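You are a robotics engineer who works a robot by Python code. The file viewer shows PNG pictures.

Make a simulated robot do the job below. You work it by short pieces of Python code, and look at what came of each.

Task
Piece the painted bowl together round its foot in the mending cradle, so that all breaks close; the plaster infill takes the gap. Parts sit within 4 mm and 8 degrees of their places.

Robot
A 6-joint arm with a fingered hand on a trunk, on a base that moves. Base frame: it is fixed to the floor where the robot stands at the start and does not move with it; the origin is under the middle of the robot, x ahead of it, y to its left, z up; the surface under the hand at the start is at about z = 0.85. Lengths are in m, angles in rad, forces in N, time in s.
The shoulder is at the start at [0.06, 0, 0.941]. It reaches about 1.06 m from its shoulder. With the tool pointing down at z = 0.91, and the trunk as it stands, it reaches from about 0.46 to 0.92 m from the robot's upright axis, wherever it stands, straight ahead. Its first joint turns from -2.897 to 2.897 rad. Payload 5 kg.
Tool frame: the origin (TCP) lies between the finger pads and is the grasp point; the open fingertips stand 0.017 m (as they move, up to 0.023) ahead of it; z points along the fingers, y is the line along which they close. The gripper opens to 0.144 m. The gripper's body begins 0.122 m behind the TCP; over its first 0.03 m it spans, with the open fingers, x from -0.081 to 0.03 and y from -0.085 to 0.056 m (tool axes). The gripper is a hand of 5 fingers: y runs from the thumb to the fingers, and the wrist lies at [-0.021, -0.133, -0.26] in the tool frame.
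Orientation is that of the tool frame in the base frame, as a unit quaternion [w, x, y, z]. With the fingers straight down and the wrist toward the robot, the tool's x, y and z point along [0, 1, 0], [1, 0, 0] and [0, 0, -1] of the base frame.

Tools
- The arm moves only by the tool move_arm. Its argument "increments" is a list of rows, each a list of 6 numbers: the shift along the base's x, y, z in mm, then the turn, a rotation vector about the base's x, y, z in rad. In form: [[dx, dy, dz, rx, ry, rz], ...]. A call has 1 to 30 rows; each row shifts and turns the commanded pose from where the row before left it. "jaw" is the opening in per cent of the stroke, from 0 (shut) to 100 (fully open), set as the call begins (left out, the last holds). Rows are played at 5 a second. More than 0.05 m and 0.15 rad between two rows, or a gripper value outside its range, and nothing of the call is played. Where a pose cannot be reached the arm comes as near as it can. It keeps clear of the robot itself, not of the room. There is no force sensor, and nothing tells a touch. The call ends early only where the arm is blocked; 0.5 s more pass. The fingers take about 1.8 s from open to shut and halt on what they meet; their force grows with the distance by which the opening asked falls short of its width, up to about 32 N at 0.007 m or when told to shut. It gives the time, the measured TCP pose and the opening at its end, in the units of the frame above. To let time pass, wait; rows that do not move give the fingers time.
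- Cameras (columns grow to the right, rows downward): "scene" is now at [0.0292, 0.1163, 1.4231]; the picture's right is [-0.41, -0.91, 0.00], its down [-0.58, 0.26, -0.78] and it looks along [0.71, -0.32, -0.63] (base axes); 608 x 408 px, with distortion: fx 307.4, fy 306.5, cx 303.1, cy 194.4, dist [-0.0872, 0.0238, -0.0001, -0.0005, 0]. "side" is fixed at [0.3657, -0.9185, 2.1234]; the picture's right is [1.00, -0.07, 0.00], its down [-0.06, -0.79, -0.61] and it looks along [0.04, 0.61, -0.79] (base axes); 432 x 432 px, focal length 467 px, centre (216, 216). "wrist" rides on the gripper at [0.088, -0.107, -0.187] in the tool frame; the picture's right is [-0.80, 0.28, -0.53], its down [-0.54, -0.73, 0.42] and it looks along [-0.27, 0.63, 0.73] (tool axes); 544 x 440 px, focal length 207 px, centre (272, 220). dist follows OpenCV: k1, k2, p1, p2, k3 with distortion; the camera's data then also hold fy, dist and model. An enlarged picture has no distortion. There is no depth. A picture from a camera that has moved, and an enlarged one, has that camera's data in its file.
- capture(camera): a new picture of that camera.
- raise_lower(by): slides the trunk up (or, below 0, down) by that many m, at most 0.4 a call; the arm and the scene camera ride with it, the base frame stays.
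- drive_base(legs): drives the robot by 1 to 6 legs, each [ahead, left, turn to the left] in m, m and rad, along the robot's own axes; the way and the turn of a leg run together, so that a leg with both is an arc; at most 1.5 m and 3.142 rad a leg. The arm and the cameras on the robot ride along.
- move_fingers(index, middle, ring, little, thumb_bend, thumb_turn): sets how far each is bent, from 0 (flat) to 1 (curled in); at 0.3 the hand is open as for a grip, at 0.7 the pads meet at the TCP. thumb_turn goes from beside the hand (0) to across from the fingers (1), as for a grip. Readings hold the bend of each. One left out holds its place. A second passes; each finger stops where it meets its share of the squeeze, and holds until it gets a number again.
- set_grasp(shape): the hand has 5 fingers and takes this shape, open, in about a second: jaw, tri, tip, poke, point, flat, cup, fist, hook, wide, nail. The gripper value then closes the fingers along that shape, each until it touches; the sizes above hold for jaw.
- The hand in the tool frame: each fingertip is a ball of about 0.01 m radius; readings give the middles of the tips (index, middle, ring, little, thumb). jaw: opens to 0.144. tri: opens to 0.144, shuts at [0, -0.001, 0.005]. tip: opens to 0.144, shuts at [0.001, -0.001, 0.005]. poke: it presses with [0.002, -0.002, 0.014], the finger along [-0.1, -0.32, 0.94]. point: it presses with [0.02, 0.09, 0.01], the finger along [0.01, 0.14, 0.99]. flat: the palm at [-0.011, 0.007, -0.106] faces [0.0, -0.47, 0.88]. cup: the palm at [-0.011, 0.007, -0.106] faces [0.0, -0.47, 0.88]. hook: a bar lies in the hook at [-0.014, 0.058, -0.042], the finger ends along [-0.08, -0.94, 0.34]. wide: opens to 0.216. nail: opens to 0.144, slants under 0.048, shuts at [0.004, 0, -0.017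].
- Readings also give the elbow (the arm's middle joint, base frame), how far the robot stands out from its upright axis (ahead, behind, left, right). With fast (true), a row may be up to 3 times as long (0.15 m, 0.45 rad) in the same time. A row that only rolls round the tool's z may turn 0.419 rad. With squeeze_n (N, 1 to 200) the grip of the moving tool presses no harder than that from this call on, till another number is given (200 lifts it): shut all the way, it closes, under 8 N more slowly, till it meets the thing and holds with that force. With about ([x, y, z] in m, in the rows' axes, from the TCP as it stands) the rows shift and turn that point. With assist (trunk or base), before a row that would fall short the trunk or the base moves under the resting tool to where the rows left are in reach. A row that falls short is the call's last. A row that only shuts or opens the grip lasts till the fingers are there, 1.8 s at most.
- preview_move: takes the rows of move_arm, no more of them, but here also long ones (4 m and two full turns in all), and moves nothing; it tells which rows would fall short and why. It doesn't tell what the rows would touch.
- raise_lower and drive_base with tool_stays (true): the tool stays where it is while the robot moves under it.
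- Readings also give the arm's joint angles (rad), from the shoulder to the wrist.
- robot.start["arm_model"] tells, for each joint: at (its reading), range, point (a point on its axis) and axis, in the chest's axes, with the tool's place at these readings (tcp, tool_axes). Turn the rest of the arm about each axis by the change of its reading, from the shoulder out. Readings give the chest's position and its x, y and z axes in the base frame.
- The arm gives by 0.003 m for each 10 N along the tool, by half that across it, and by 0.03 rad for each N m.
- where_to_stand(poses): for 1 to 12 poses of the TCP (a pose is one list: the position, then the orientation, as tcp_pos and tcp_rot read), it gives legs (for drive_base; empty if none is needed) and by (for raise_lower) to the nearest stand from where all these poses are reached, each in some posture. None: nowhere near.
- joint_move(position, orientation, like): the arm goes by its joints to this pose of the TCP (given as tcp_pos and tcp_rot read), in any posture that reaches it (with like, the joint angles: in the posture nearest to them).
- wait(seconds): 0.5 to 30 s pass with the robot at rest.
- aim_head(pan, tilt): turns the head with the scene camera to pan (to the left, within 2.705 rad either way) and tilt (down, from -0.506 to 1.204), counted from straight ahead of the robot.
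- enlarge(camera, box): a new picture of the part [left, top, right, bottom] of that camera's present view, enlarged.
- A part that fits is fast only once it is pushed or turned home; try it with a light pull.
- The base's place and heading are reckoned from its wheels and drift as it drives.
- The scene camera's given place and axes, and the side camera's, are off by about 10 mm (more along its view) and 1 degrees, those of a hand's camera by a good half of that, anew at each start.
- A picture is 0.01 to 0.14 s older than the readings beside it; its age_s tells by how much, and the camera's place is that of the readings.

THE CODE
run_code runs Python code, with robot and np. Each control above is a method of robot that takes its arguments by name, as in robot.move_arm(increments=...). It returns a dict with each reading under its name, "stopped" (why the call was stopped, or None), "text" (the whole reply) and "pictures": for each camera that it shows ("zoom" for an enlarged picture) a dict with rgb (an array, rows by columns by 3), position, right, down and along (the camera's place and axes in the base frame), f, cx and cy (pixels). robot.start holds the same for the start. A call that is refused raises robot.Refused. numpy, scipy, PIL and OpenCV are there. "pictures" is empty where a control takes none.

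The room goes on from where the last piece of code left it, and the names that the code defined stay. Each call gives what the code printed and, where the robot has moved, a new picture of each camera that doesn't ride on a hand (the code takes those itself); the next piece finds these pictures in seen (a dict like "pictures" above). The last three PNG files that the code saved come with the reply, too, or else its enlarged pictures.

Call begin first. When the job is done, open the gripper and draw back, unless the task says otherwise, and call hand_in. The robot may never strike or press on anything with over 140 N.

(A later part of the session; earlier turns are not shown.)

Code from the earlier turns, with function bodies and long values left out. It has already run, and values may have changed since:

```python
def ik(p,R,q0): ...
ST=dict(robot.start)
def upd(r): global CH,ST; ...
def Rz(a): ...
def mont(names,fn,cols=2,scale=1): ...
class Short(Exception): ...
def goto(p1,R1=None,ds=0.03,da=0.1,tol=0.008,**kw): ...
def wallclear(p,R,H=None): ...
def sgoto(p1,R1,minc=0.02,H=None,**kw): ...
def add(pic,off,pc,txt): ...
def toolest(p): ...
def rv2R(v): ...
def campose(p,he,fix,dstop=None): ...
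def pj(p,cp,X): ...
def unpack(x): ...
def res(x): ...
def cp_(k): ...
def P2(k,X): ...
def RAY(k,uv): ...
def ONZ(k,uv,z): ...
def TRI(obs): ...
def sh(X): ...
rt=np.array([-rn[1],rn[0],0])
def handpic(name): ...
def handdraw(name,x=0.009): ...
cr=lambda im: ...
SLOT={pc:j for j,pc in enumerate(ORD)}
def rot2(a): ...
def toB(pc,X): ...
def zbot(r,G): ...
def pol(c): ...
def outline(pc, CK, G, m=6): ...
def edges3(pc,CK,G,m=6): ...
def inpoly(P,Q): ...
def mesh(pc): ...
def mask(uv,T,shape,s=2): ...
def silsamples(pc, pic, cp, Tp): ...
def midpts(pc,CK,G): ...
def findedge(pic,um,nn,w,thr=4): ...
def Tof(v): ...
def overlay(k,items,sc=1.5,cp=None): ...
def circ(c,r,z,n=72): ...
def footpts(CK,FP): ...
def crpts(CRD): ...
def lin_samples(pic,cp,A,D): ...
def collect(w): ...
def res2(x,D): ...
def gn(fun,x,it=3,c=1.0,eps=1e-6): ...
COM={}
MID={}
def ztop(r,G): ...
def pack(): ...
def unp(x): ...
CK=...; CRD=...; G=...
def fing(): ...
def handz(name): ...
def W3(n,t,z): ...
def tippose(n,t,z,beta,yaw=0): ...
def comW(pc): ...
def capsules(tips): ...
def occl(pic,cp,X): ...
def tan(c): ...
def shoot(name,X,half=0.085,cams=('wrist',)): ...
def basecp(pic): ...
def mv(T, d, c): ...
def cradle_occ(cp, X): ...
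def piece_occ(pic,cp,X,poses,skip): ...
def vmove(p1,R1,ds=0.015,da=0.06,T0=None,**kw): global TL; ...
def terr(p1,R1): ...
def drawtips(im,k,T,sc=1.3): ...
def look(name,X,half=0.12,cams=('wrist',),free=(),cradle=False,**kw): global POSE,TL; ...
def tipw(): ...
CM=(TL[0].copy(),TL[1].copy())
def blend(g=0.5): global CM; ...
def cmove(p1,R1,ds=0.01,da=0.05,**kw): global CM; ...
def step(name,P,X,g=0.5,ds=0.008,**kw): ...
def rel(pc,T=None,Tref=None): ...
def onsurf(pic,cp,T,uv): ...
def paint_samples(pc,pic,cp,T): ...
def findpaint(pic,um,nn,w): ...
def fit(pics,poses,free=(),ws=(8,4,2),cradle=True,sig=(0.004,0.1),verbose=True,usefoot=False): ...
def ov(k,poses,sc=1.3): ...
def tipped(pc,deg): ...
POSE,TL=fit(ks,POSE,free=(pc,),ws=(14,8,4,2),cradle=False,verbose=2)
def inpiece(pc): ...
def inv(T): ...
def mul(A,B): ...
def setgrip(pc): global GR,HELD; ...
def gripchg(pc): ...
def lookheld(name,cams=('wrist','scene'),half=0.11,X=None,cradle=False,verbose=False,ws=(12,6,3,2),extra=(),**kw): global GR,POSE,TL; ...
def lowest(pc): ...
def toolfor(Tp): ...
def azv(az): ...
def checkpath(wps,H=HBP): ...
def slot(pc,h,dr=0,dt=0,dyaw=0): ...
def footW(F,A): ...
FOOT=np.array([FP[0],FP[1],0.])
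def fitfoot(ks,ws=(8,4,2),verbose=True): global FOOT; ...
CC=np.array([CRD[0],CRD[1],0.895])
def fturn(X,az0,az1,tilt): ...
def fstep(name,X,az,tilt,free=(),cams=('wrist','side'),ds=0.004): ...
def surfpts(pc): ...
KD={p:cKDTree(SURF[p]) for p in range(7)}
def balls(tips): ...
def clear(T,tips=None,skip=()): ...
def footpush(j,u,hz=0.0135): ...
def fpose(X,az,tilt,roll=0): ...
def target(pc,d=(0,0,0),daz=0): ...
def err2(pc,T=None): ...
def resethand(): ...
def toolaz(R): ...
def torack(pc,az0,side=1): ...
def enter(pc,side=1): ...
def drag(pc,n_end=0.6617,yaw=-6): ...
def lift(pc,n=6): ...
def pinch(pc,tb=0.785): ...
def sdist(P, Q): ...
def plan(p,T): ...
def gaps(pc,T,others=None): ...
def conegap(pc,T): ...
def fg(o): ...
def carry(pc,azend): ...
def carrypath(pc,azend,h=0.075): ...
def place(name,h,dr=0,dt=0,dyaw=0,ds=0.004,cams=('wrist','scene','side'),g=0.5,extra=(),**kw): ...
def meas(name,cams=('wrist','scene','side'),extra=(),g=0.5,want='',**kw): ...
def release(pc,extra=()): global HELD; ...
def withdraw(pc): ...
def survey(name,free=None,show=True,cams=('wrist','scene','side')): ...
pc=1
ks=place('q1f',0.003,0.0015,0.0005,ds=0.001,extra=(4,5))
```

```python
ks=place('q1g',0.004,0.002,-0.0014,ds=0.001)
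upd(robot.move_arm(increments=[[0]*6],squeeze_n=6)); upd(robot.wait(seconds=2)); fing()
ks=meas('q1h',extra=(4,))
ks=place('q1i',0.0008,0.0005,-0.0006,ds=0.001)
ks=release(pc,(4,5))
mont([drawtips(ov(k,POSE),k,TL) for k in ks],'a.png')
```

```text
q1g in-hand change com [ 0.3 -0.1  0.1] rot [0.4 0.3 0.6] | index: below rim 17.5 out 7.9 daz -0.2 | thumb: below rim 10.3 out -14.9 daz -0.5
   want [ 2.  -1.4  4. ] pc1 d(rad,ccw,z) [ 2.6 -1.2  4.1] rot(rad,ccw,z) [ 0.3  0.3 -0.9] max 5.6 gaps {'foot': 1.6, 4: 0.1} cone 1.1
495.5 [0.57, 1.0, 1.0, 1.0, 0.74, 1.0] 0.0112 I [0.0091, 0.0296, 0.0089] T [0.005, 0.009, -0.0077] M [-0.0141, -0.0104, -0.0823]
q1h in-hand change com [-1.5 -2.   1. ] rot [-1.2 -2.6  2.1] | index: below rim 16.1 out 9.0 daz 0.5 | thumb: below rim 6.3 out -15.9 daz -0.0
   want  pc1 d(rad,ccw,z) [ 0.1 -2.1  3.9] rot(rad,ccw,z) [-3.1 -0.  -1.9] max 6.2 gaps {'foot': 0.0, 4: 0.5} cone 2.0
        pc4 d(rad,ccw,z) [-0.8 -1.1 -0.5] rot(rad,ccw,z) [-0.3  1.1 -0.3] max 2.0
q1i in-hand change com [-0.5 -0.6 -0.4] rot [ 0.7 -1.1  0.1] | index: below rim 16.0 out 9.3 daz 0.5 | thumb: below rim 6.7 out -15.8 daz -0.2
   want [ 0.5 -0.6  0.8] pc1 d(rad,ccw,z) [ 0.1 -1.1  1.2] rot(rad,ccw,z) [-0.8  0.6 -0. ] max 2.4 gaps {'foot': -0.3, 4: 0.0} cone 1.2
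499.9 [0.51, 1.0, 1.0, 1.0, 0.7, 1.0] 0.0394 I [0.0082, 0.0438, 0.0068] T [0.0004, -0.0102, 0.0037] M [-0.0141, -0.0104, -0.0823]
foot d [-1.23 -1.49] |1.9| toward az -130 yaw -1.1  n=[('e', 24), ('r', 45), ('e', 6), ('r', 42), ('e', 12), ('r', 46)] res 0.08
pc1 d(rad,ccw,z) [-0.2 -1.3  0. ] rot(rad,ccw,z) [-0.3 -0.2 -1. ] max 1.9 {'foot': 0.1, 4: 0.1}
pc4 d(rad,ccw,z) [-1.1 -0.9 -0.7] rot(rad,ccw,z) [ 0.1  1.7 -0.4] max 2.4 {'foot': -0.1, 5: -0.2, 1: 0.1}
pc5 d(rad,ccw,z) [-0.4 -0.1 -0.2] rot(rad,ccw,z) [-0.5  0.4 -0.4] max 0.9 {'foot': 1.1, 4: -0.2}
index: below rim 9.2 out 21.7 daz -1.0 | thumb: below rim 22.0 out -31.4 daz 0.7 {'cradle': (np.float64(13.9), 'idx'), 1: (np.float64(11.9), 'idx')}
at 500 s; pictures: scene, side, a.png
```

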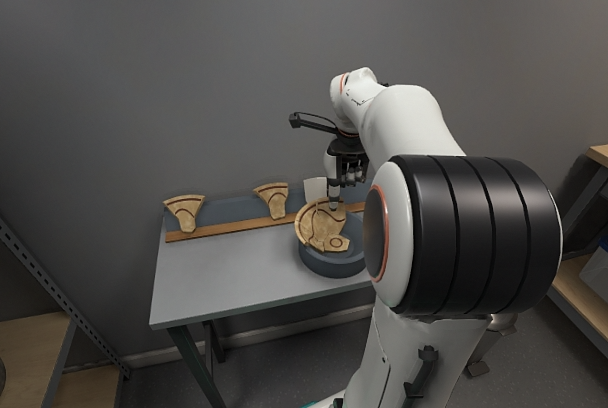

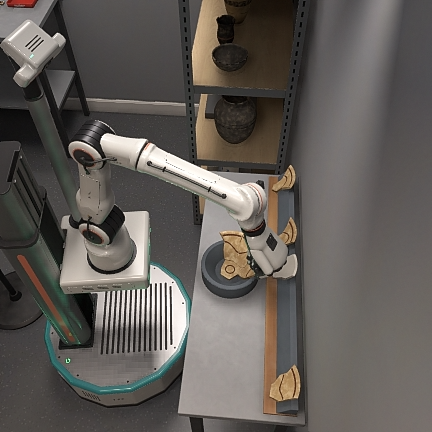

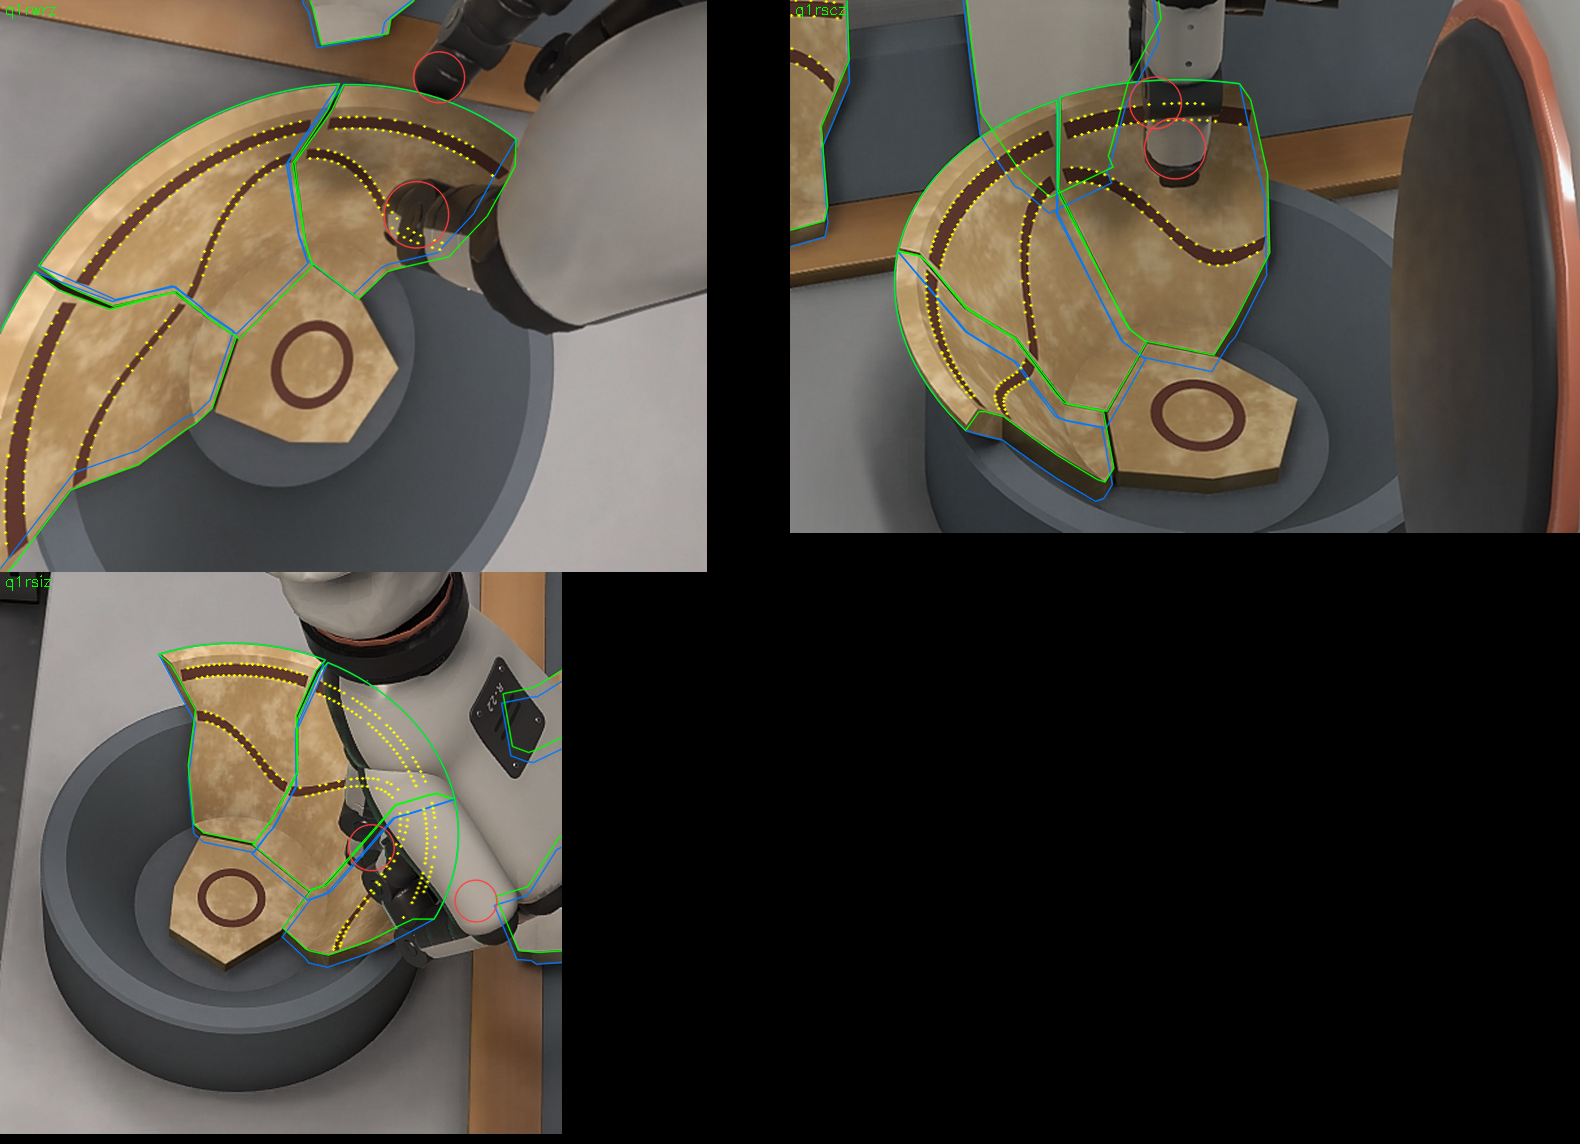

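```python
withdraw(pc); ks=survey('s1'); resethand()
upd(robot.move_fingers(thumb_bend=0.78)); upd(robot.wait(seconds=2)); fing()
TI=np.array([0.008,0.0408,0.0055])
def bestpush(Xt,n_,azs,depth=0.004):
    res_=[]
    for az in azs:
        for tl in (0,6,12,18,24):
            for ro in (-20,-10,0,10,20):
                c=clear(fpose(Xt+n_*0.0015,az,tl,ro)); c2=clear(fpose(Xt-n_*depth,az,tl,ro))
                m=min([c['cradle'][0]+5]+[v[0] for k,v in list(c.items())+list(c2.items()) if k!='cradle'])
                res_.append((float(m),az,tl,ro,{k:(float(v[0]),v[1]) for k,v in c.items()}))
    res_.sort(key=lambda r:-r[0]+0.03*abs(r[3]))
    for r in res_[:5]: print(r,ik(*fpose(Xt,*r[1:4]),ST['joint angles']))
    return res_
Xt,n_=footpush(4,0.55); print(Xt,np.degrees(np.arctan2(n_[1],n_[0])))
bestpush(Xt,n_,range(-170,-80,10));
```

```text
foot d [-1.2  -1.47] |1.9| toward az -129 yaw -1.0  n=[('e', 24), ('r', 42), ('e', 6), ('r', 47), ('e', 11), ('r', 47)] res 0.10
pc5 d(rad,ccw,z) [-0.4 -0.1 -0.2] rot(rad,ccw,z) [-0.5  0.3 -0.4] max 0.8 {'foot': 1.2, 4: 0.2}
pc4 d(rad,ccw,z) [-1.  -1.1 -0.9] rot(rad,ccw,z) [-0.3  1.5 -0.5] max 2.3 {'foot': 0.1, 5: 0.2, 1: -0.3}
pc1 d(rad,ccw,z) [-0.1 -1.3 -0. ] rot(rad,ccw,z) [-0.1 -0.  -1.1] max 1.9 {'foot': 0.0, 4: -0.3}
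515.4 [0.53, 1.0, 1.0, 1.0, 0.59, 1.0] 0.0554 I [0.0083, 0.0407, 0.0066] T [0.0001, -0.0292, 0.0039] M [-0.0134, -0.0104, -0.081]
518.7 [0.53, 1.0, 1.0, 1.0, 0.78, 1.0] 0.0176 I [0.0083, 0.0407, 0.0066] T [0.005, 0.0099, -0.0029] M [-0.0134, -0.0104, -0.081]
[ 0.4286 -0.1922  0.8798] -130.9051096797143
(6.9, -90, 6, 0, {'cradle': (1.9, 'idx')}) (array([ 0.1412, -0.2477,  0.    ,  2.2385, -0.9757,  1.3487,  1.3007]), np.float64(4.2363373572740614e-13))
(6.8, -110, 0, 0, {'cradle': (1.8, 'idx'), 5: (27.2, 'th')}) (array([ 0.0496, -0.0628,  0.    ,  2.1046, -1.117 ,  1.6327,  1.5979]), np.float64(3.678278278677244e-11))
(6.8, -100, 0, 0, {'cradle': (1.8, 'idx'), 5: (28.2, 'th')}) (array([ 0.0458, -0.1491,  0.    ,  2.1912, -1.1156,  1.5131,  1.5211]), np.float64(4.610589702270541e-08))
(6.8, -90, 0, 0, {'cradle': (1.8, 'idx')}) (array([ 0.0572, -0.2381,  0.    ,  2.2733, -1.104 ,  1.3858,  1.4282]), np.float64(2.923928915535806e-11))
(6.7, -140, 0, 0, {'cradle': (1.7, 'idx'), 1: (20.0, 'th'), 4: (26.1, 'th'), 5: (30.0, 'th')}) (array([ 0.1219,  0.1675,  0.    ,  1.84  , -1.0971,  1.9605,  1.776 ]), np.float64(3.4621297843391556e-09))
at 519 s; pictures: scene, side, 1298_zoom.png, 1300_zoom.png, 1302_zoom.png
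```

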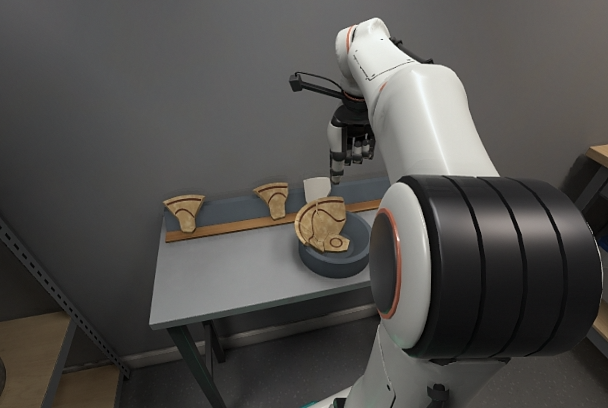

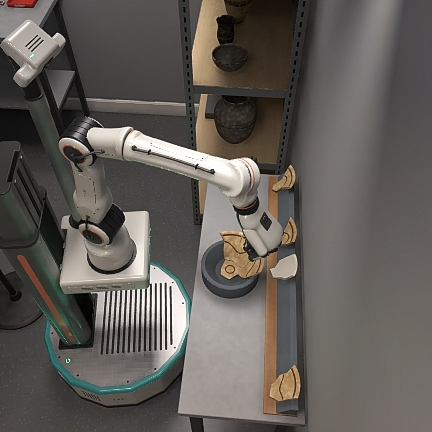

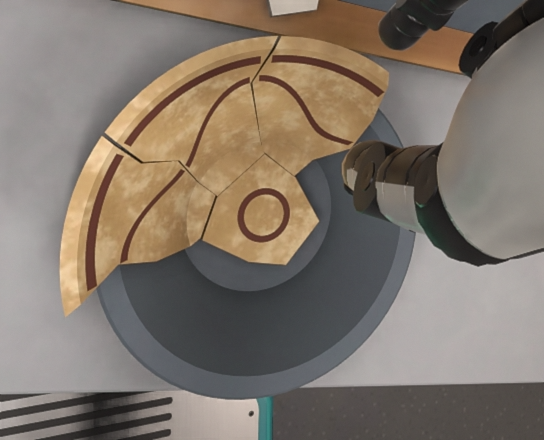

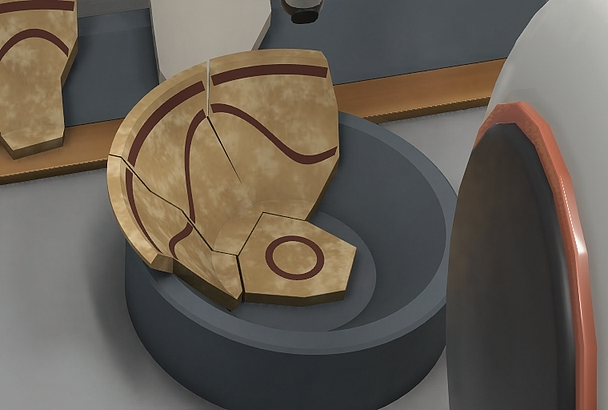

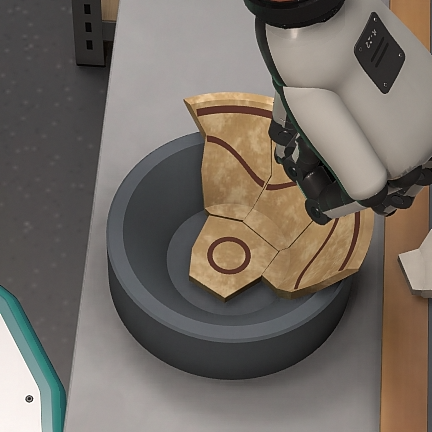

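```python
az_,tl_=-120,6
print(clear(fpose(Xt+n_*0.001,az_,tl_)))
wps=fturn(Xt+[0,0,0.125],toolaz(CM[1]),az_,15)+[fpose(Xt+[0,0,0.09],az_,tl_)]; checkpath(wps)
for w in wps: cmove(*w,ds=0.02,da=0.1)
upd(robot.wait(seconds=0.5)); ks=look('g6',CC,half=0.14,cams=('wrist','side'),cradle=True,verbose=False); blend(0.8); fing()
ks=fstep('g7',Xt+n_*0.0005+[0,0,0.02],az_,tl_,ds=0.01)
ks=fstep('g8',Xt+n_*0.001+[0,0,0.006],az_,tl_)
ks=fstep('g9',Xt+n_*0.0005+[0,0,0.0003],az_,tl_)
for i in range(8):
    if (FOOT[:2]-CRD[:2])@n_[:2]<0.0003: break
    ks=fstep(f'ga{i}',Xt-n_*0.0007*(i+1)+[0,0,0.0003],az_,tl_,free=(5,4,1))
fing()
mont([drawtips(ov(k,POSE),k,TL) for k in ks],'a.png')
```

```text
{'cradle': (np.float64(0.8), 'idx2')}
path: ik err 0.0 max joint step 0.12 wall 0.09 min q2 -0.2 end q [ 0.1267 -0.0857  0.      1.8606 -1.1266  1.9417  1.3829]
524.1 [0.53, 1.0, 1.0, 1.0, 0.78, 1.0] 0.0177 I [0.0083, 0.0407, 0.0066] T [0.005, 0.0099, -0.0029] M [-0.0134, -0.0104, -0.081]
g7 tip err [ 0.  -0.5  0. ]
foot d [-1.21 -1.53] |2.0| toward az -128 yaw -1.2  n=[('e', 15), ('r', 42), ('r', 29)] res 0.10
g8 tip err [-0.8 -0.8 -0.3]
foot d [-1.26 -1.51] |2.0| toward az -130 yaw -1.0  n=[('e', 13), ('r', 41), ('r', 31)] res 0.07
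g9 tip err [-0.1  0.7 -0.2]
foot d [-1.19 -1.51] |1.9| toward az -128 yaw -1.1  n=[('e', 9), ('r', 32), ('r', 30)] res 0.12
ga0 tip err [-0.1  0.2  0.3] pc5 d(rad,ccw,z) [-0.2  0.3 -0.4] rot(rad,ccw,z) [-0.6  0.7  0. ] max 1.4 pc4 d(rad,ccw,z) [-0.9 -0.6 -0.8] rot(rad,ccw,z) [ 0.1  1.8 -0.4] max 2.3 pc1 d(rad,ccw,z) [-0.2 -1.3 -0.5] rot(rad,ccw,z) [ 0.2  0.3 -1.1] max 2.2
foot d [-1.22 -1.38] |1.8| toward az -132 yaw -0.9  n=[('e', 10), ('r', 32), ('r', 28)] res 0.06
ga1 tip err [ 1.   1.5 -0.5] pc5 d(rad,ccw,z) [-0.2  0.3 -0.7] rot(rad,ccw,z) [-0.8  1.2 -0.1] max 2.0 pc4 d(rad,ccw,z) [-0.4 -0.6 -0.6] rot(rad,ccw,z) [ 0.1  1.  -0.8] max 1.7 pc1 d(rad,ccw,z) [-0.4 -1.3 -0.6] rot(rad,ccw,z) [ 0.2  0.7 -1.3] max 2.5
foot d [-0.88 -0.33] |0.9| toward az -159 yaw -1.3  n=[('e', 8), ('r', 32), ('r', 27)] res 0.07
ga2 tip err [-0.   0.6  0.1] pc5 d(rad,ccw,z) [ 0.2 -0.5 -0.2] rot(rad,ccw,z) [-0.4  0.3 -0.6] max 1.1 pc4 d(rad,ccw,z) [-0.  -0.4 -0.4] rot(rad,ccw,z) [-0.1  0.3 -0.7] max 1.0 pc1 d(rad,ccw,z) [-0.4 -1.2 -0.7] rot(rad,ccw,z) [ 0.1  0.8 -1.3] max 2.3
foot d [-0.38  0.56] |0.7| toward az 124 yaw -1.1  n=[('e', 9), ('r', 34), ('r', 28)] res 0.09
533.7 [0.52, 1.0, 1.0, 1.0, 0.78, 1.0] 0.0188 I [0.0087, 0.0418, 0.0063] T [0.005, 0.0099, -0.0029] M [-0.0134, -0.0104, -0.081]
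at 534 s; pictures: scene, side, a.png
```

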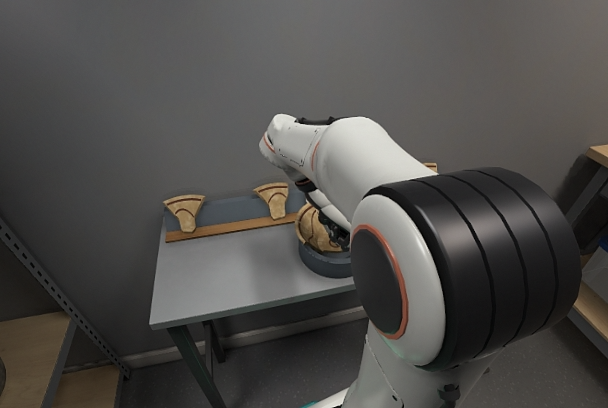

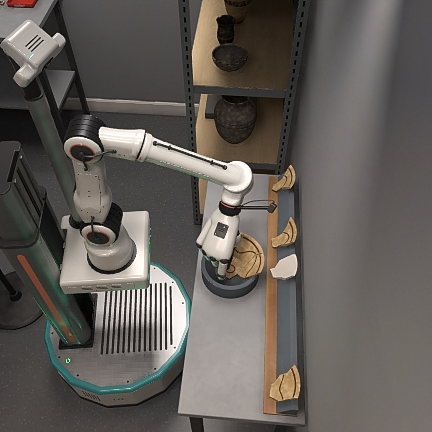

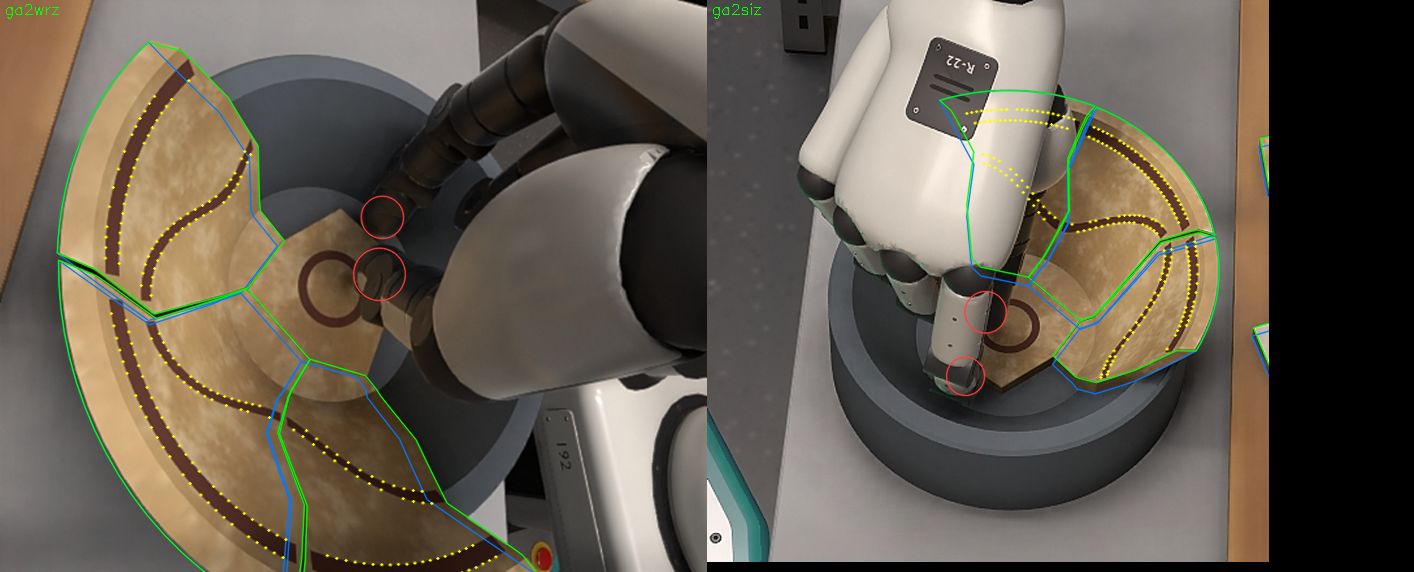

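```python
cmove(CM[0]+n_*0.001+[0,0,0.006],CM[1],ds=0.003); cmove(CM[0]+[0,0,0.11],CM[1],ds=0.015)
ks=survey('s1b')
def sidept(pc,side,r):
    j=(SLOT[pc]+(side=='R'))%7; P=pol(CK[j]); k=int(np.searchsorted(CK[j,:,0],r))-1; u=(r-CK[j,k,0])/(CK[j,k+1,0]-CK[j,k,0]); q=P[k]+(P[k+1]-P[k])*u
    e=(P[k+1]-P[k])/np.linalg.norm(P[k+1]-P[k]); n=np.array([e[1],-e[0],0])*(1 if side=='R' else -1); rr=np.linalg.norm(q)
    t,R=POSE[pc]; return R@(np.r_[q,(ztop(rr,G)+zbot(rr,G))/2]+n*0.0094)+t,R@n
def bestside(pc,Xt,n_,azs):
    res_=[]
    for az in azs:
        for tl in (0,10,20):
            for ro in (-20,-10,0,10,20):
                T=fpose(Xt,az,tl,ro); c=clear(T,skip=(pc,)); nm,B,r=balls(ST['fingertips']); W=B@T[1].T+T[0]; d=KD[pc].query((W-POSE[pc][0])@POSE[pc][1])[0]-r
                far=np.linalg.norm(B-TI,axis=1)>0.012
                m=min([d[far].min()*1000+2]+[v[0] for v in c.values()]); res_.append((round(float(m),1),az,tl,ro,round(float(d[far].min()*1000),1),{k:(float(v[0]),v[1]) for k,v in c.items()}))
    res_.sort(key=lambda r:-min(r[0],6)+0.03*abs(r[3])+0.01*r[2])
    for r in res_[:5]: print(r,ik(*fpose(Xt,*r[1:4]),ST['joint angles']))
    return res_
Xt,n_=sidept(1,'R',0.086); print(Xt,np.degrees(np.arctan2(n_[1],n_[0])))
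bestside(1,Xt,n_,range(-120,-30,10));
```

```text
foot d [-0.39  0.44] |0.6| toward az 132 yaw -1.4  n=[('e', 24), ('r', 46), ('e', 6), ('r', 46), ('e', 12), ('r', 47)] res 0.13
pc5 d(rad,ccw,z) [-0.1 -0.7  0.1] rot(rad,ccw,z) [-0.7 -0.1 -0.9] max 1.2 {'foot': -0.3, 4: 0.2}
pc4 d(rad,ccw,z) [-0.2 -0.7 -0.1] rot(rad,ccw,z) [-0.2 -0.  -0.7] max 1.1 {'foot': -0.1, 5: 0.2, 1: 0.3}
pc1 d(rad,ccw,z) [-0.4 -1.4 -0.2] rot(rad,ccw,z) [-0.   0.4 -1.3] max 2.3 {'foot': -0.0, 4: 0.3}
[ 0.5182 -0.2266  0.923 ] -94.87364957865084
(5.8, -80, 0, 0, 6.4, {'cradle': (5.8, 'idx')}) (array([ 0.154 , -0.0948,  0.    ,  2.0269, -1.0558,  1.2822,  1.1817]), np.float64(1.661339638970824e-13))
(5.8, -70, 0, 0, 6.2, {'cradle': (5.8, 'idx')}) (array([ 0.1989, -0.1664,  0.    ,  2.0972, -0.9839,  1.1236,  1.0474]), np.float64(9.442420867636853e-10))
(5.8, -60, 0, 0, 5.5, {'cradle': (5.8, 'idx')}) (array([ 0.2608, -0.2263,  0.    ,  2.1524, -0.8736,  0.9665,  0.8655]), np.float64(4.2298840053209073e-13))
(5.8, -50, 0, 0, 4.7, {'cradle': (5.8, 'idx')}) (array([ 0.3383, -0.2692,  0.    ,  2.1901, -0.7066,  0.8227,  0.6135]), np.float64(5.357547245579427e-10))
(5.8, -40, 0, 0, 3.8, {'cradle': (5.8, 'idx')}) (array([ 0.4266, -0.2908,  0.    ,  2.2084, -0.4685,  0.7145,  0.2681]), np.float64(2.2325522811689903e-08))
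at 537 s; pictures: scene, side, 1366_zoom.png, 1368_zoom.png, 1370_zoom.png
```

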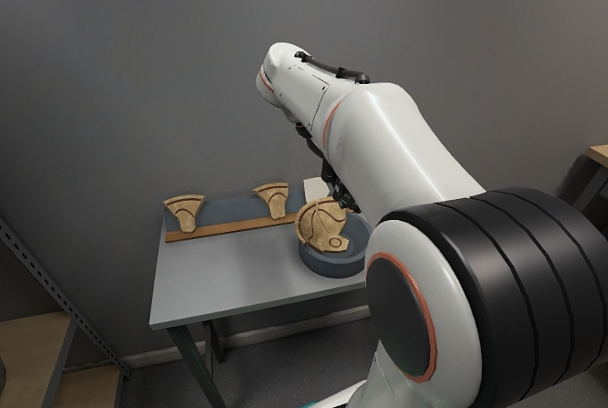

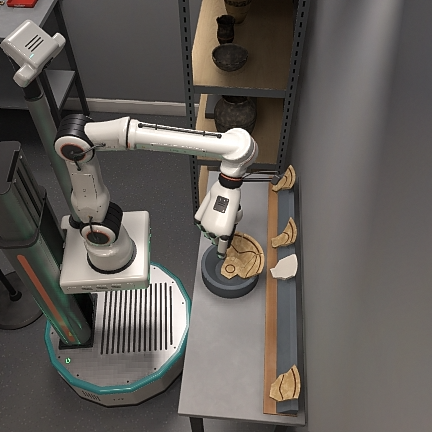

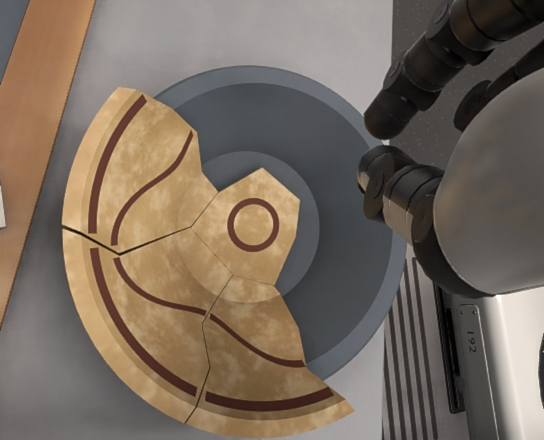

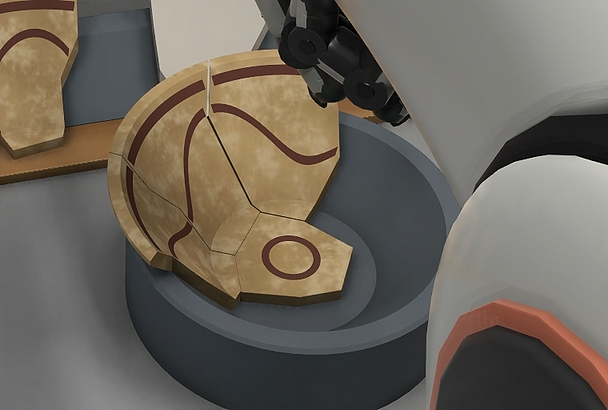

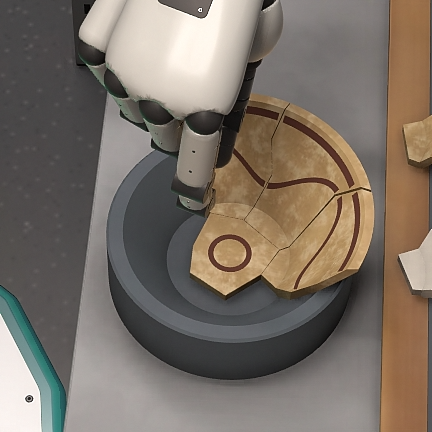

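```python
BYAW=-1.4
def ccw(pc):
    T=POSE[pc]; t0,R0_=target(pc); return (T[1]@COM[pc]+T[0]-t0-R0_@COM[pc])@azv(MID[pc]+90)*1000
def nudge(pc,side,az_,tl_,az0,goal,r=0.086,free=None,nmax=6,ro=0):
    Xt,n_=sidept(pc,side,r); free=free or (pc,)
    wps=fturn(Xt+n_*0.004+[0,0,0.07],az0,az_,max(tl_,8))+[fpose(Xt+n_*0.004+[0,0,0.03],az_,tl_)]; checkpath(wps)
    for w in wps: cmove(*w,ds=0.02,da=0.1)
    upd(robot.wait(seconds=0.5)); look('n0',CC,half=0.15,cams=('wrist','side'),cradle=True,verbose=False); blend(0.8)
    ks=fstep('n1',Xt+n_*0.003,az_,tl_,ds=0.006)
    for i in range(nmax):
        if goal(): break
        ks=fstep(f'n2{i}',Xt+n_*(0.0008-0.0007*i),az_,tl_,free=free,cams=('wrist','scene','side'))
    cmove(CM[0]+n_*0.004,CM[1],ds=0.002); cmove(CM[0]+[0,0,0.08],CM[1],ds=0.015)
    return ks
ks=nudge(1,'R',-80,0,-120,lambda: ccw(1)>0.1,free=(1,4))
ks=survey('s1c')
mont([ov(ks[0],{}),ov(ks[2],{})],'a.png')
```

```text
path: ik err 0.0 max joint step 0.09 wall 0.079 min q2 -0.11 end q [ 0.1639 -0.1136  0.      1.971  -1.0545  1.3463  1.0986]
n1 tip err [-0.2 -1.2 -0.2]
foot d [-0.44  0.37] |0.6| toward az 140 yaw -1.4  n=[('e', 24), ('r', 40), ('e', 11), ('r', 8)] res 0.08
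n20 tip err [-0.2  0.2  0.5] pc1 d(rad,ccw,z) [-0.2 -0.8 -0.2] rot(rad,ccw,z) [-0.2  0.3 -0.8] max 1.3 pc4 d(rad,ccw,z) [-0.3 -0.  -0.1] rot(rad,ccw,z) [-0.1  0.2 -0. ] max 0.5
foot d [-0.32  0.39] |0.5| toward az 129 yaw -1.5  n=[('e', 23), ('r', 47), ('e', 6), ('r', 46), ('e', 9), ('r', 6)] res 0.10
n21 tip err [-0.6  0.1 -0. ] pc1 d(rad,ccw,z) [-0.2 -0.8 -0.2] rot(rad,ccw,z) [-0.2  0.3 -0.8] max 1.3 pc4 d(rad,ccw,z) [-0.3 -0.  -0.2] rot(rad,ccw,z) [-0.   0.2 -0.1] max 0.5
foot d [-0.31  0.39] |0.5| toward az 129 yaw -1.4  n=[('e', 23), ('r', 45), ('e', 5), ('r', 46), ('e', 9), ('r', 4)] res 0.09
n22 tip err [-0.6 -0.6 -0. ] pc1 d(rad,ccw,z) [-0.3 -0.8 -0.2] rot(rad,ccw,z) [-0.1  0.3 -0.8] max 1.3 pc4 d(rad,ccw,z) [-0.3 -0.1 -0.2] rot(rad,ccw,z) [-0.1  0.2 -0.1] max 0.5
foot d [-0.32  0.39] |0.5| toward az 129 yaw -1.4  n=[('e', 23), ('r', 45), ('e', 5), ('r', 43), ('e', 10), ('r', 5)] res 0.09
n23 tip err [-0.8  0.   0.4] pc1 d(rad,ccw,z) [-0.4 -0.3 -0.3] rot(rad,ccw,z) [-0.5  0.6 -0.3] max 1.0 pc4 d(rad,ccw,z) [-0.4 -0.  -0.2] rot(rad,ccw,z) [0.  0.4 0.1] max 0.7
foot d [-0.49  0.32] |0.6| toward az 147 yaw -1.4  n=[('e', 23), ('r', 45), ('e', 5), ('r', 43), ('e', 10), ('r', 6)] res 0.08
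n24 tip err [-0.5  1.  -0.2] pc1 d(rad,ccw,z) [-0.4  0.3 -0.3] rot(rad,ccw,z) [-0.7  0.8  0.5] max 1.5 pc4 d(rad,ccw,z) [-0.5  0.2 -0.3] rot(rad,ccw,z) [0.1 0.7 0.4] max 1.1
foot d [-0.74  0.27] |0.8| toward az 160 yaw -1.2  n=[('e', 21), ('r', 46), ('e', 3), ('r', 47), ('e', 11), ('r', 9)] res 0.11
foot d [-1.23 -0.21] |1.2| toward az -170 yaw -0.5  n=[('e', 24), ('r', 41), ('e', 6), ('r', 45), ('e', 12), ('r', 46)] res 0.11
pc5 d(rad,ccw,z) [-0.5  1.1 -0.1] rot(rad,ccw,z) [-0.6  0.6  0.3] max 1.8 {'foot': -0.2, 4: 0.4}
pc4 d(rad,ccw,z) [-0.4  0.5 -0.6] rot(rad,ccw,z) [-0.4  0.4  0.7] max 1.6 {'foot': 0.5, 5: 0.4, 1: -0.7}
pc1 d(rad,ccw,z) [-0.5  1.  -0.3] rot(rad,ccw,z) [-0.6  0.8  1.5] max 2.6 {'foot': 0.2, 4: -0.7}
at 551 s; pictures: scene, side, a.png
```

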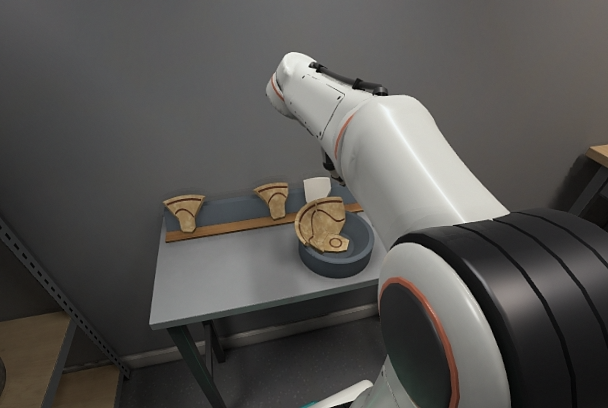

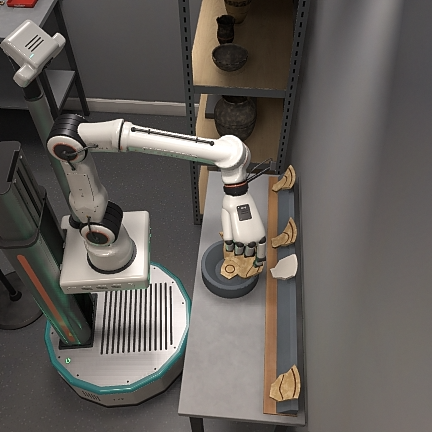

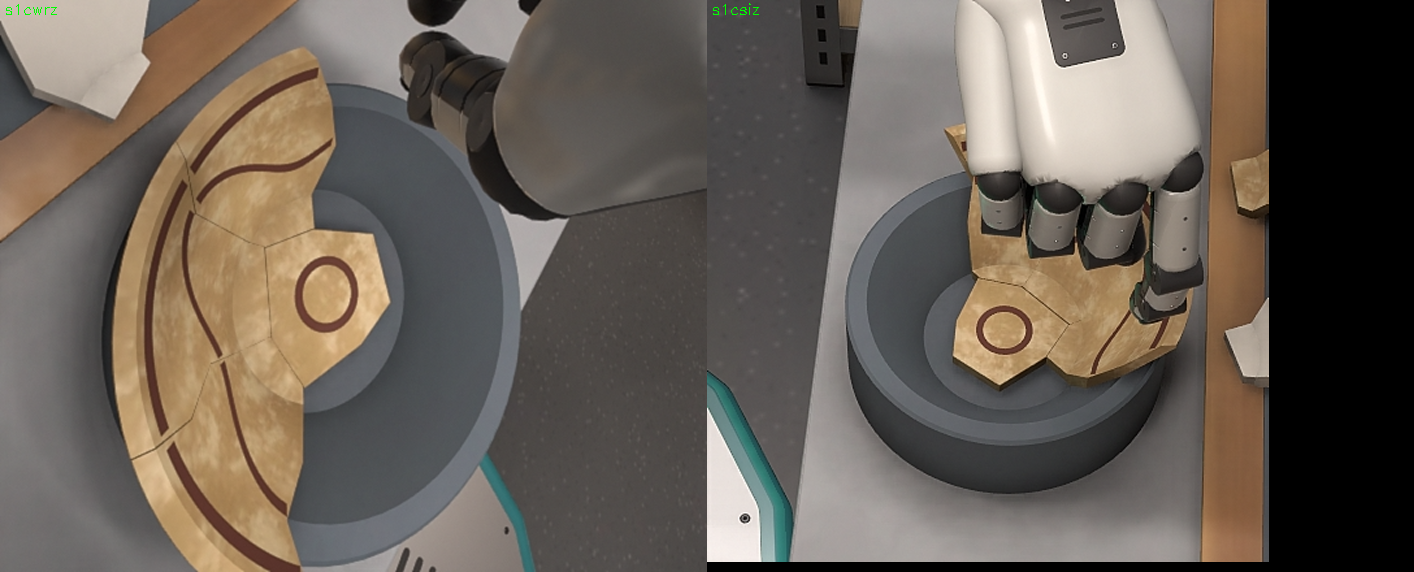

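```python
BYAW=-0.5
resethand()
pc=2
torack(pc,-80); ks=enter(pc); ks=drag(pc,0.6635,-8)
mont([drawtips(ov(k,POSE),k,TL) for k in ks],'a.png')
```

```text
561.7 [0.53, 1.0, 1.0, 1.0, 0.6, 1.0] 0.0551 I [0.0089, 0.0405, 0.0062] T [-0.0009, -0.0288, 0.0056] M [-0.0125, -0.0096, -0.0818]
path: ik err 0.0 max joint step 0.15 wall 0.015 min q2 -0.23 end q [ 0.1025 -0.1884  0.      2.134  -0.2467  0.3185  0.1142]
hover [0.6694 0.0639 0.9742]
p2b tip [0.678  0.0596 0.9545] err mm [-1.  -1.3 -0.5] deg [ 0.02 -0.13  0.06]
p2d tip [0.6808 0.0595 0.9434] err mm [-0.4 -1.4  1.4] deg [ 0.   -0.12  0.04]
p2e tip [0.6809 0.0601 0.9287] err mm [-0.3 -0.8  0.7] deg [-0.19  0.07  0.02]
p2f tip [0.6787 0.0584 0.9158] err mm [ 0.2 -0.5  2. ] deg [ 0.19 -0.   -0.03]
p2h tip [0.6799 0.0299 0.9135] err mm [ 0.4 -1.1  0.3] deg [0.18 0.03 0.07]
com shift(n,t,z) [-0.5 -0.1  0.4] rot(n,t,z) [-0.8 -1.1 -0.6] index: below rim 10.1 out 15.9 daz -0.0 | thumb: below rim 58.1 out -32.4 daz -14.4
573.0 [0.53, 1.0, 1.0, 1.0, 0.6, 1.0] 0.0551 I [0.0089, 0.0405, 0.0062] T [-0.0009, -0.0288, 0.0056] M [-0.0125, -0.0096, -0.0818]
[0.675  0.0299 0.9126] com shift(n,t,z) [-3.  -0.3  0.2] rot(n,t,z) [-1.  -1.7 -1. ] index: below rim 12.6 out 15.1 daz 0.3 | thumb: below rim 58.1 out -35.4 daz -15.2
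[0.6683 0.0303 0.9127] com shift(n,t,z) [-8.1  0.   0.3] rot(n,t,z) [-0.4 -1.1 -0.2] index: below rim 12.6 out 12.7 daz -0.5 | thumb: below rim 56.1 out -41.1 daz -10.4
[0.6652 0.0302 0.9128] com shift(n,t,z) [-11.2   0.2   0. ] rot(n,t,z) [-0.2 -0.8  0.3] index: below rim 12.0 out 11.1 daz 0.1 | thumb: below rim 53.4 out -43.9 daz -4.3
p2i3wrz/2:33:0.16 p2i3wrzP/2:75:0.07 p2i3scz/2:56:0.15 p2i3sczP/2:35:0.16 p2i3siz/2:29:0.41
 cam corr wrist [ 0.3  0.6 -0.4] [ 0.01 -0.01 -0.01] sd [0.27 0.23 0.46]
 piece 2 sd [0.23 0.11 0.22] [0.24 0.31 0.24]
[0.6639 0.0315 0.9134] com shift(n,t,z) [-11.4   0.8   0.1] rot(n,t,z) [-0.2 -1.   1.3] index: below rim 11.5 out 11.3 daz 0.1 | thumb: below rim 49.4 out -47.9 daz 3.9
579.4 [0.53, 1.0, 1.0, 1.0, 0.6, 1.0] 0.0556 I [0.0094, 0.0409, 0.0049] T [-0.0009, -0.0288, 0.0056] M [-0.0125, -0.0096, -0.0818]
at 579 s; pictures: scene, side, a.png
```

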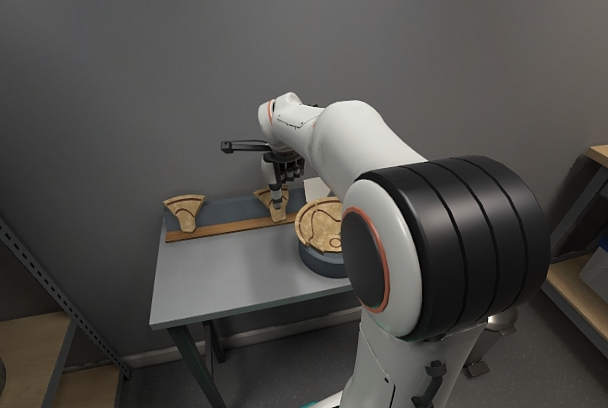

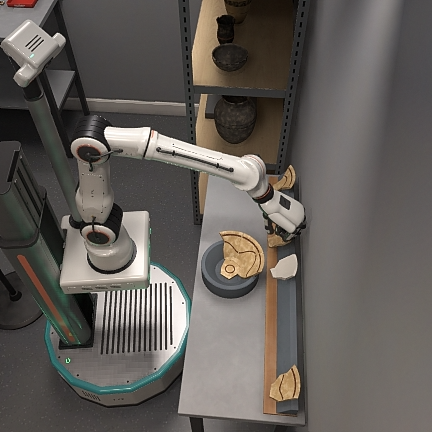

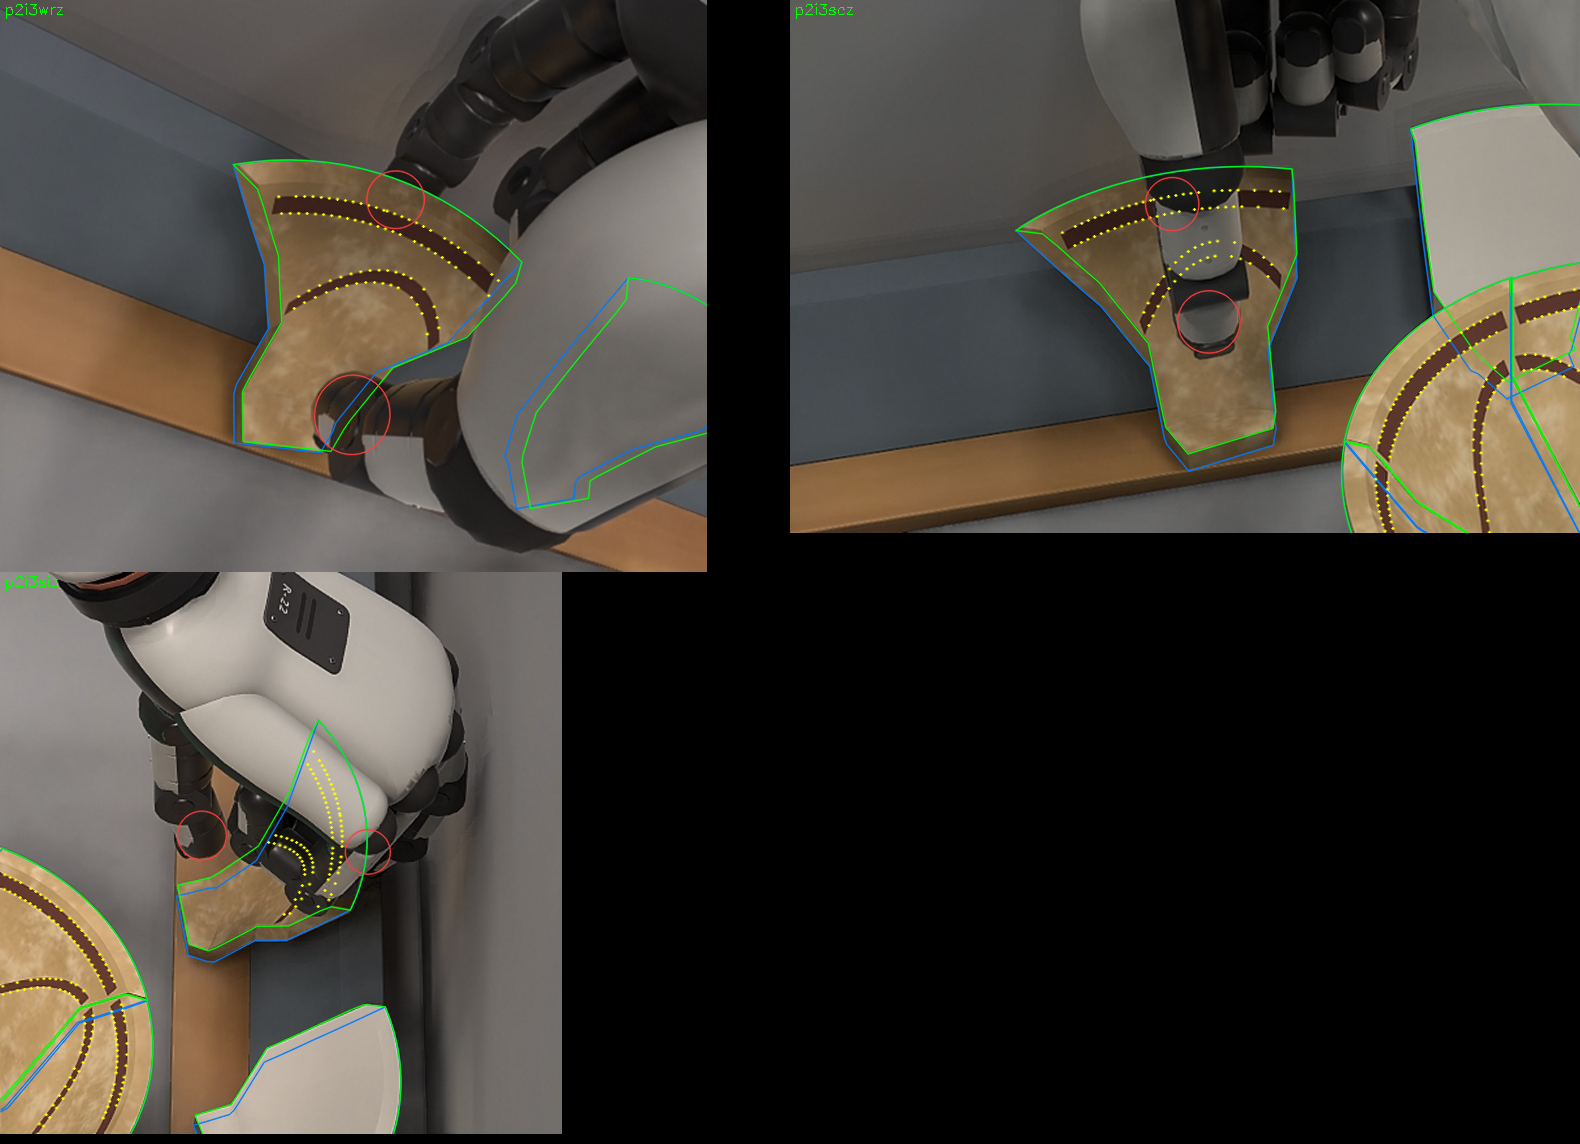

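```python
cmove(*tippose(0.6640,comW(pc)@rt,0.9122,-4,-8),ds=0.002)
ks=pinch(pc,0.79); ks=lift(pc,8)
mont([drawtips(ov(k,POSE),k,TL) for k in ks],'a.png')
```

```text
584.8 [0.53, 1.0, 1.0, 1.0, 0.79, 1.0] 0.0157 I [0.0073, 0.0412, 0.0061] T [0.0058, 0.0121, -0.0052] M [-0.0125, -0.0096, -0.0818]
587.6 [0.54, 1.0, 1.0, 1.0, 0.79, 1.0] 0.0152 I [0.0094, 0.0382, 0.0071] T [0.0049, 0.0109, -0.005] M [-0.0125, -0.0096, -0.0818]
com shift(n,t,z) [-12.3   0.6   0.1] rot(n,t,z) [-0.3 -0.8  0.9] index: below rim 13.7 out 11.8 daz 0.1 | thumb: below rim 18.5 out -18.0 daz 0.1
592.6 [0.54, 1.0, 1.0, 1.0, 0.78, 1.0] 0.0124 I [0.0099, 0.0356, 0.0076] T [0.0051, 0.0127, -0.0049] M [-0.0129, -0.0104, -0.0823]
com shift(n,t,z) [-13.9   1.9  -0.1] rot(n,t,z) [-0.3 -0.2  0.9] index: below rim 13.0 out 9.8 daz 0.2 | thumb: below rim 15.4 out -16.6 daz -0.6
p2v0 in-hand change com [-0.3 -2.8  0.7] rot [-2.5  0.3  0.3] | index: below rim 13.5 out 11.4 daz 0.2 | thumb: below rim 15.5 out -16.6 daz -1.6
    com shift(n,t,z) [-18.4   1.4   1.2] rot(n,t,z) [-0.5 -2.3  0.6] 0.8575
p2v1 in-hand change com [-0.8  1.4  1.9] rot [-2.3  0.5 -1.9] | index: below rim 13.3 out 9.5 daz 0.5 | thumb: below rim 14.1 out -17.4 daz -0.9
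    com shift(n,t,z) [-17.6   1.    2.5] rot(n,t,z) [-0.1 -4.7  2.5] 0.8572
p2v2 in-hand change com [0.4 1.8 1.3] rot [-3.7  1.9 -2. ] | index: below rim 14.0 out 9.6 daz 0.1 | thumb: below rim 13.8 out -17.8 daz -1.0
    com shift(n,t,z) [-14.7   0.7   5.2] rot(n,t,z) [ 1.3 -8.7  4.3] 0.8575
p2v3 in-hand change com [1.  3.9 3.2] rot [-1.2 -0.8  1.4] | index: below rim 12.6 out 7.8 daz -0.1 | thumb: below rim 9.8 out -17.0 daz 0.3
    com shift(n,t,z) [-10.9   2.3   6.3] rot(n,t,z) [ 0.1 -9.8  3. ] 0.8577
p2v4 in-hand change com [0.9 1.6 0.9] rot [-3.4  1.2  0.2] | index: below rim 13.2 out 8.0 daz -0.2 | thumb: below rim 9.3 out -16.9 daz -0.2
    com shift(n,t,z) [-10.7   2.    8.3] rot(n,t,z) [  0.7 -13.3   2.7] 0.8578
p2v5 in-hand change com [-0.   1.8  1.1] rot [-3.  -0.1  0.4] | index: below rim 13.4 out 7.7 daz -0.1 | thumb: below rim 8.2 out -16.9 daz -0.3
    com shift(n,t,z) [-7.3  2.4 10.8] rot(n,t,z) [  0.  -16.3   2.4] 0.8585
p2v6 in-hand change com [ 0.  -0.1 -0.2] rot [-0.1 -0.   0.1] | index: below rim 13.6 out 7.9 daz -0.1 | thumb: below rim 8.4 out -16.7 daz -0.3
    com shift(n,t,z) [-8.2  2.6 14.2] rot(n,t,z) [ -0.  -16.4   2.3] 0.8619
p2v7 in-hand change com [-0.  0.  0.] rot [ 0.1 -0.  -0. ] | index: below rim 13.5 out 7.9 daz -0.1 | thumb: below rim 8.4 out -16.8 daz -0.3
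    com shift(n,t,z) [-8.   2.6 18.5] rot(n,t,z) [ -0.  -16.3   2.3] 0.8662
607.9 [0.54, 1.0, 1.0, 1.0, 0.74, 1.0] 0.0099 I [0.0099, 0.0344, 0.0084] T [0.0057, 0.0127, -0.0037] M [-0.0123, -0.01, -0.0811]
at 608 s; pictures: scene, side, a.png
```

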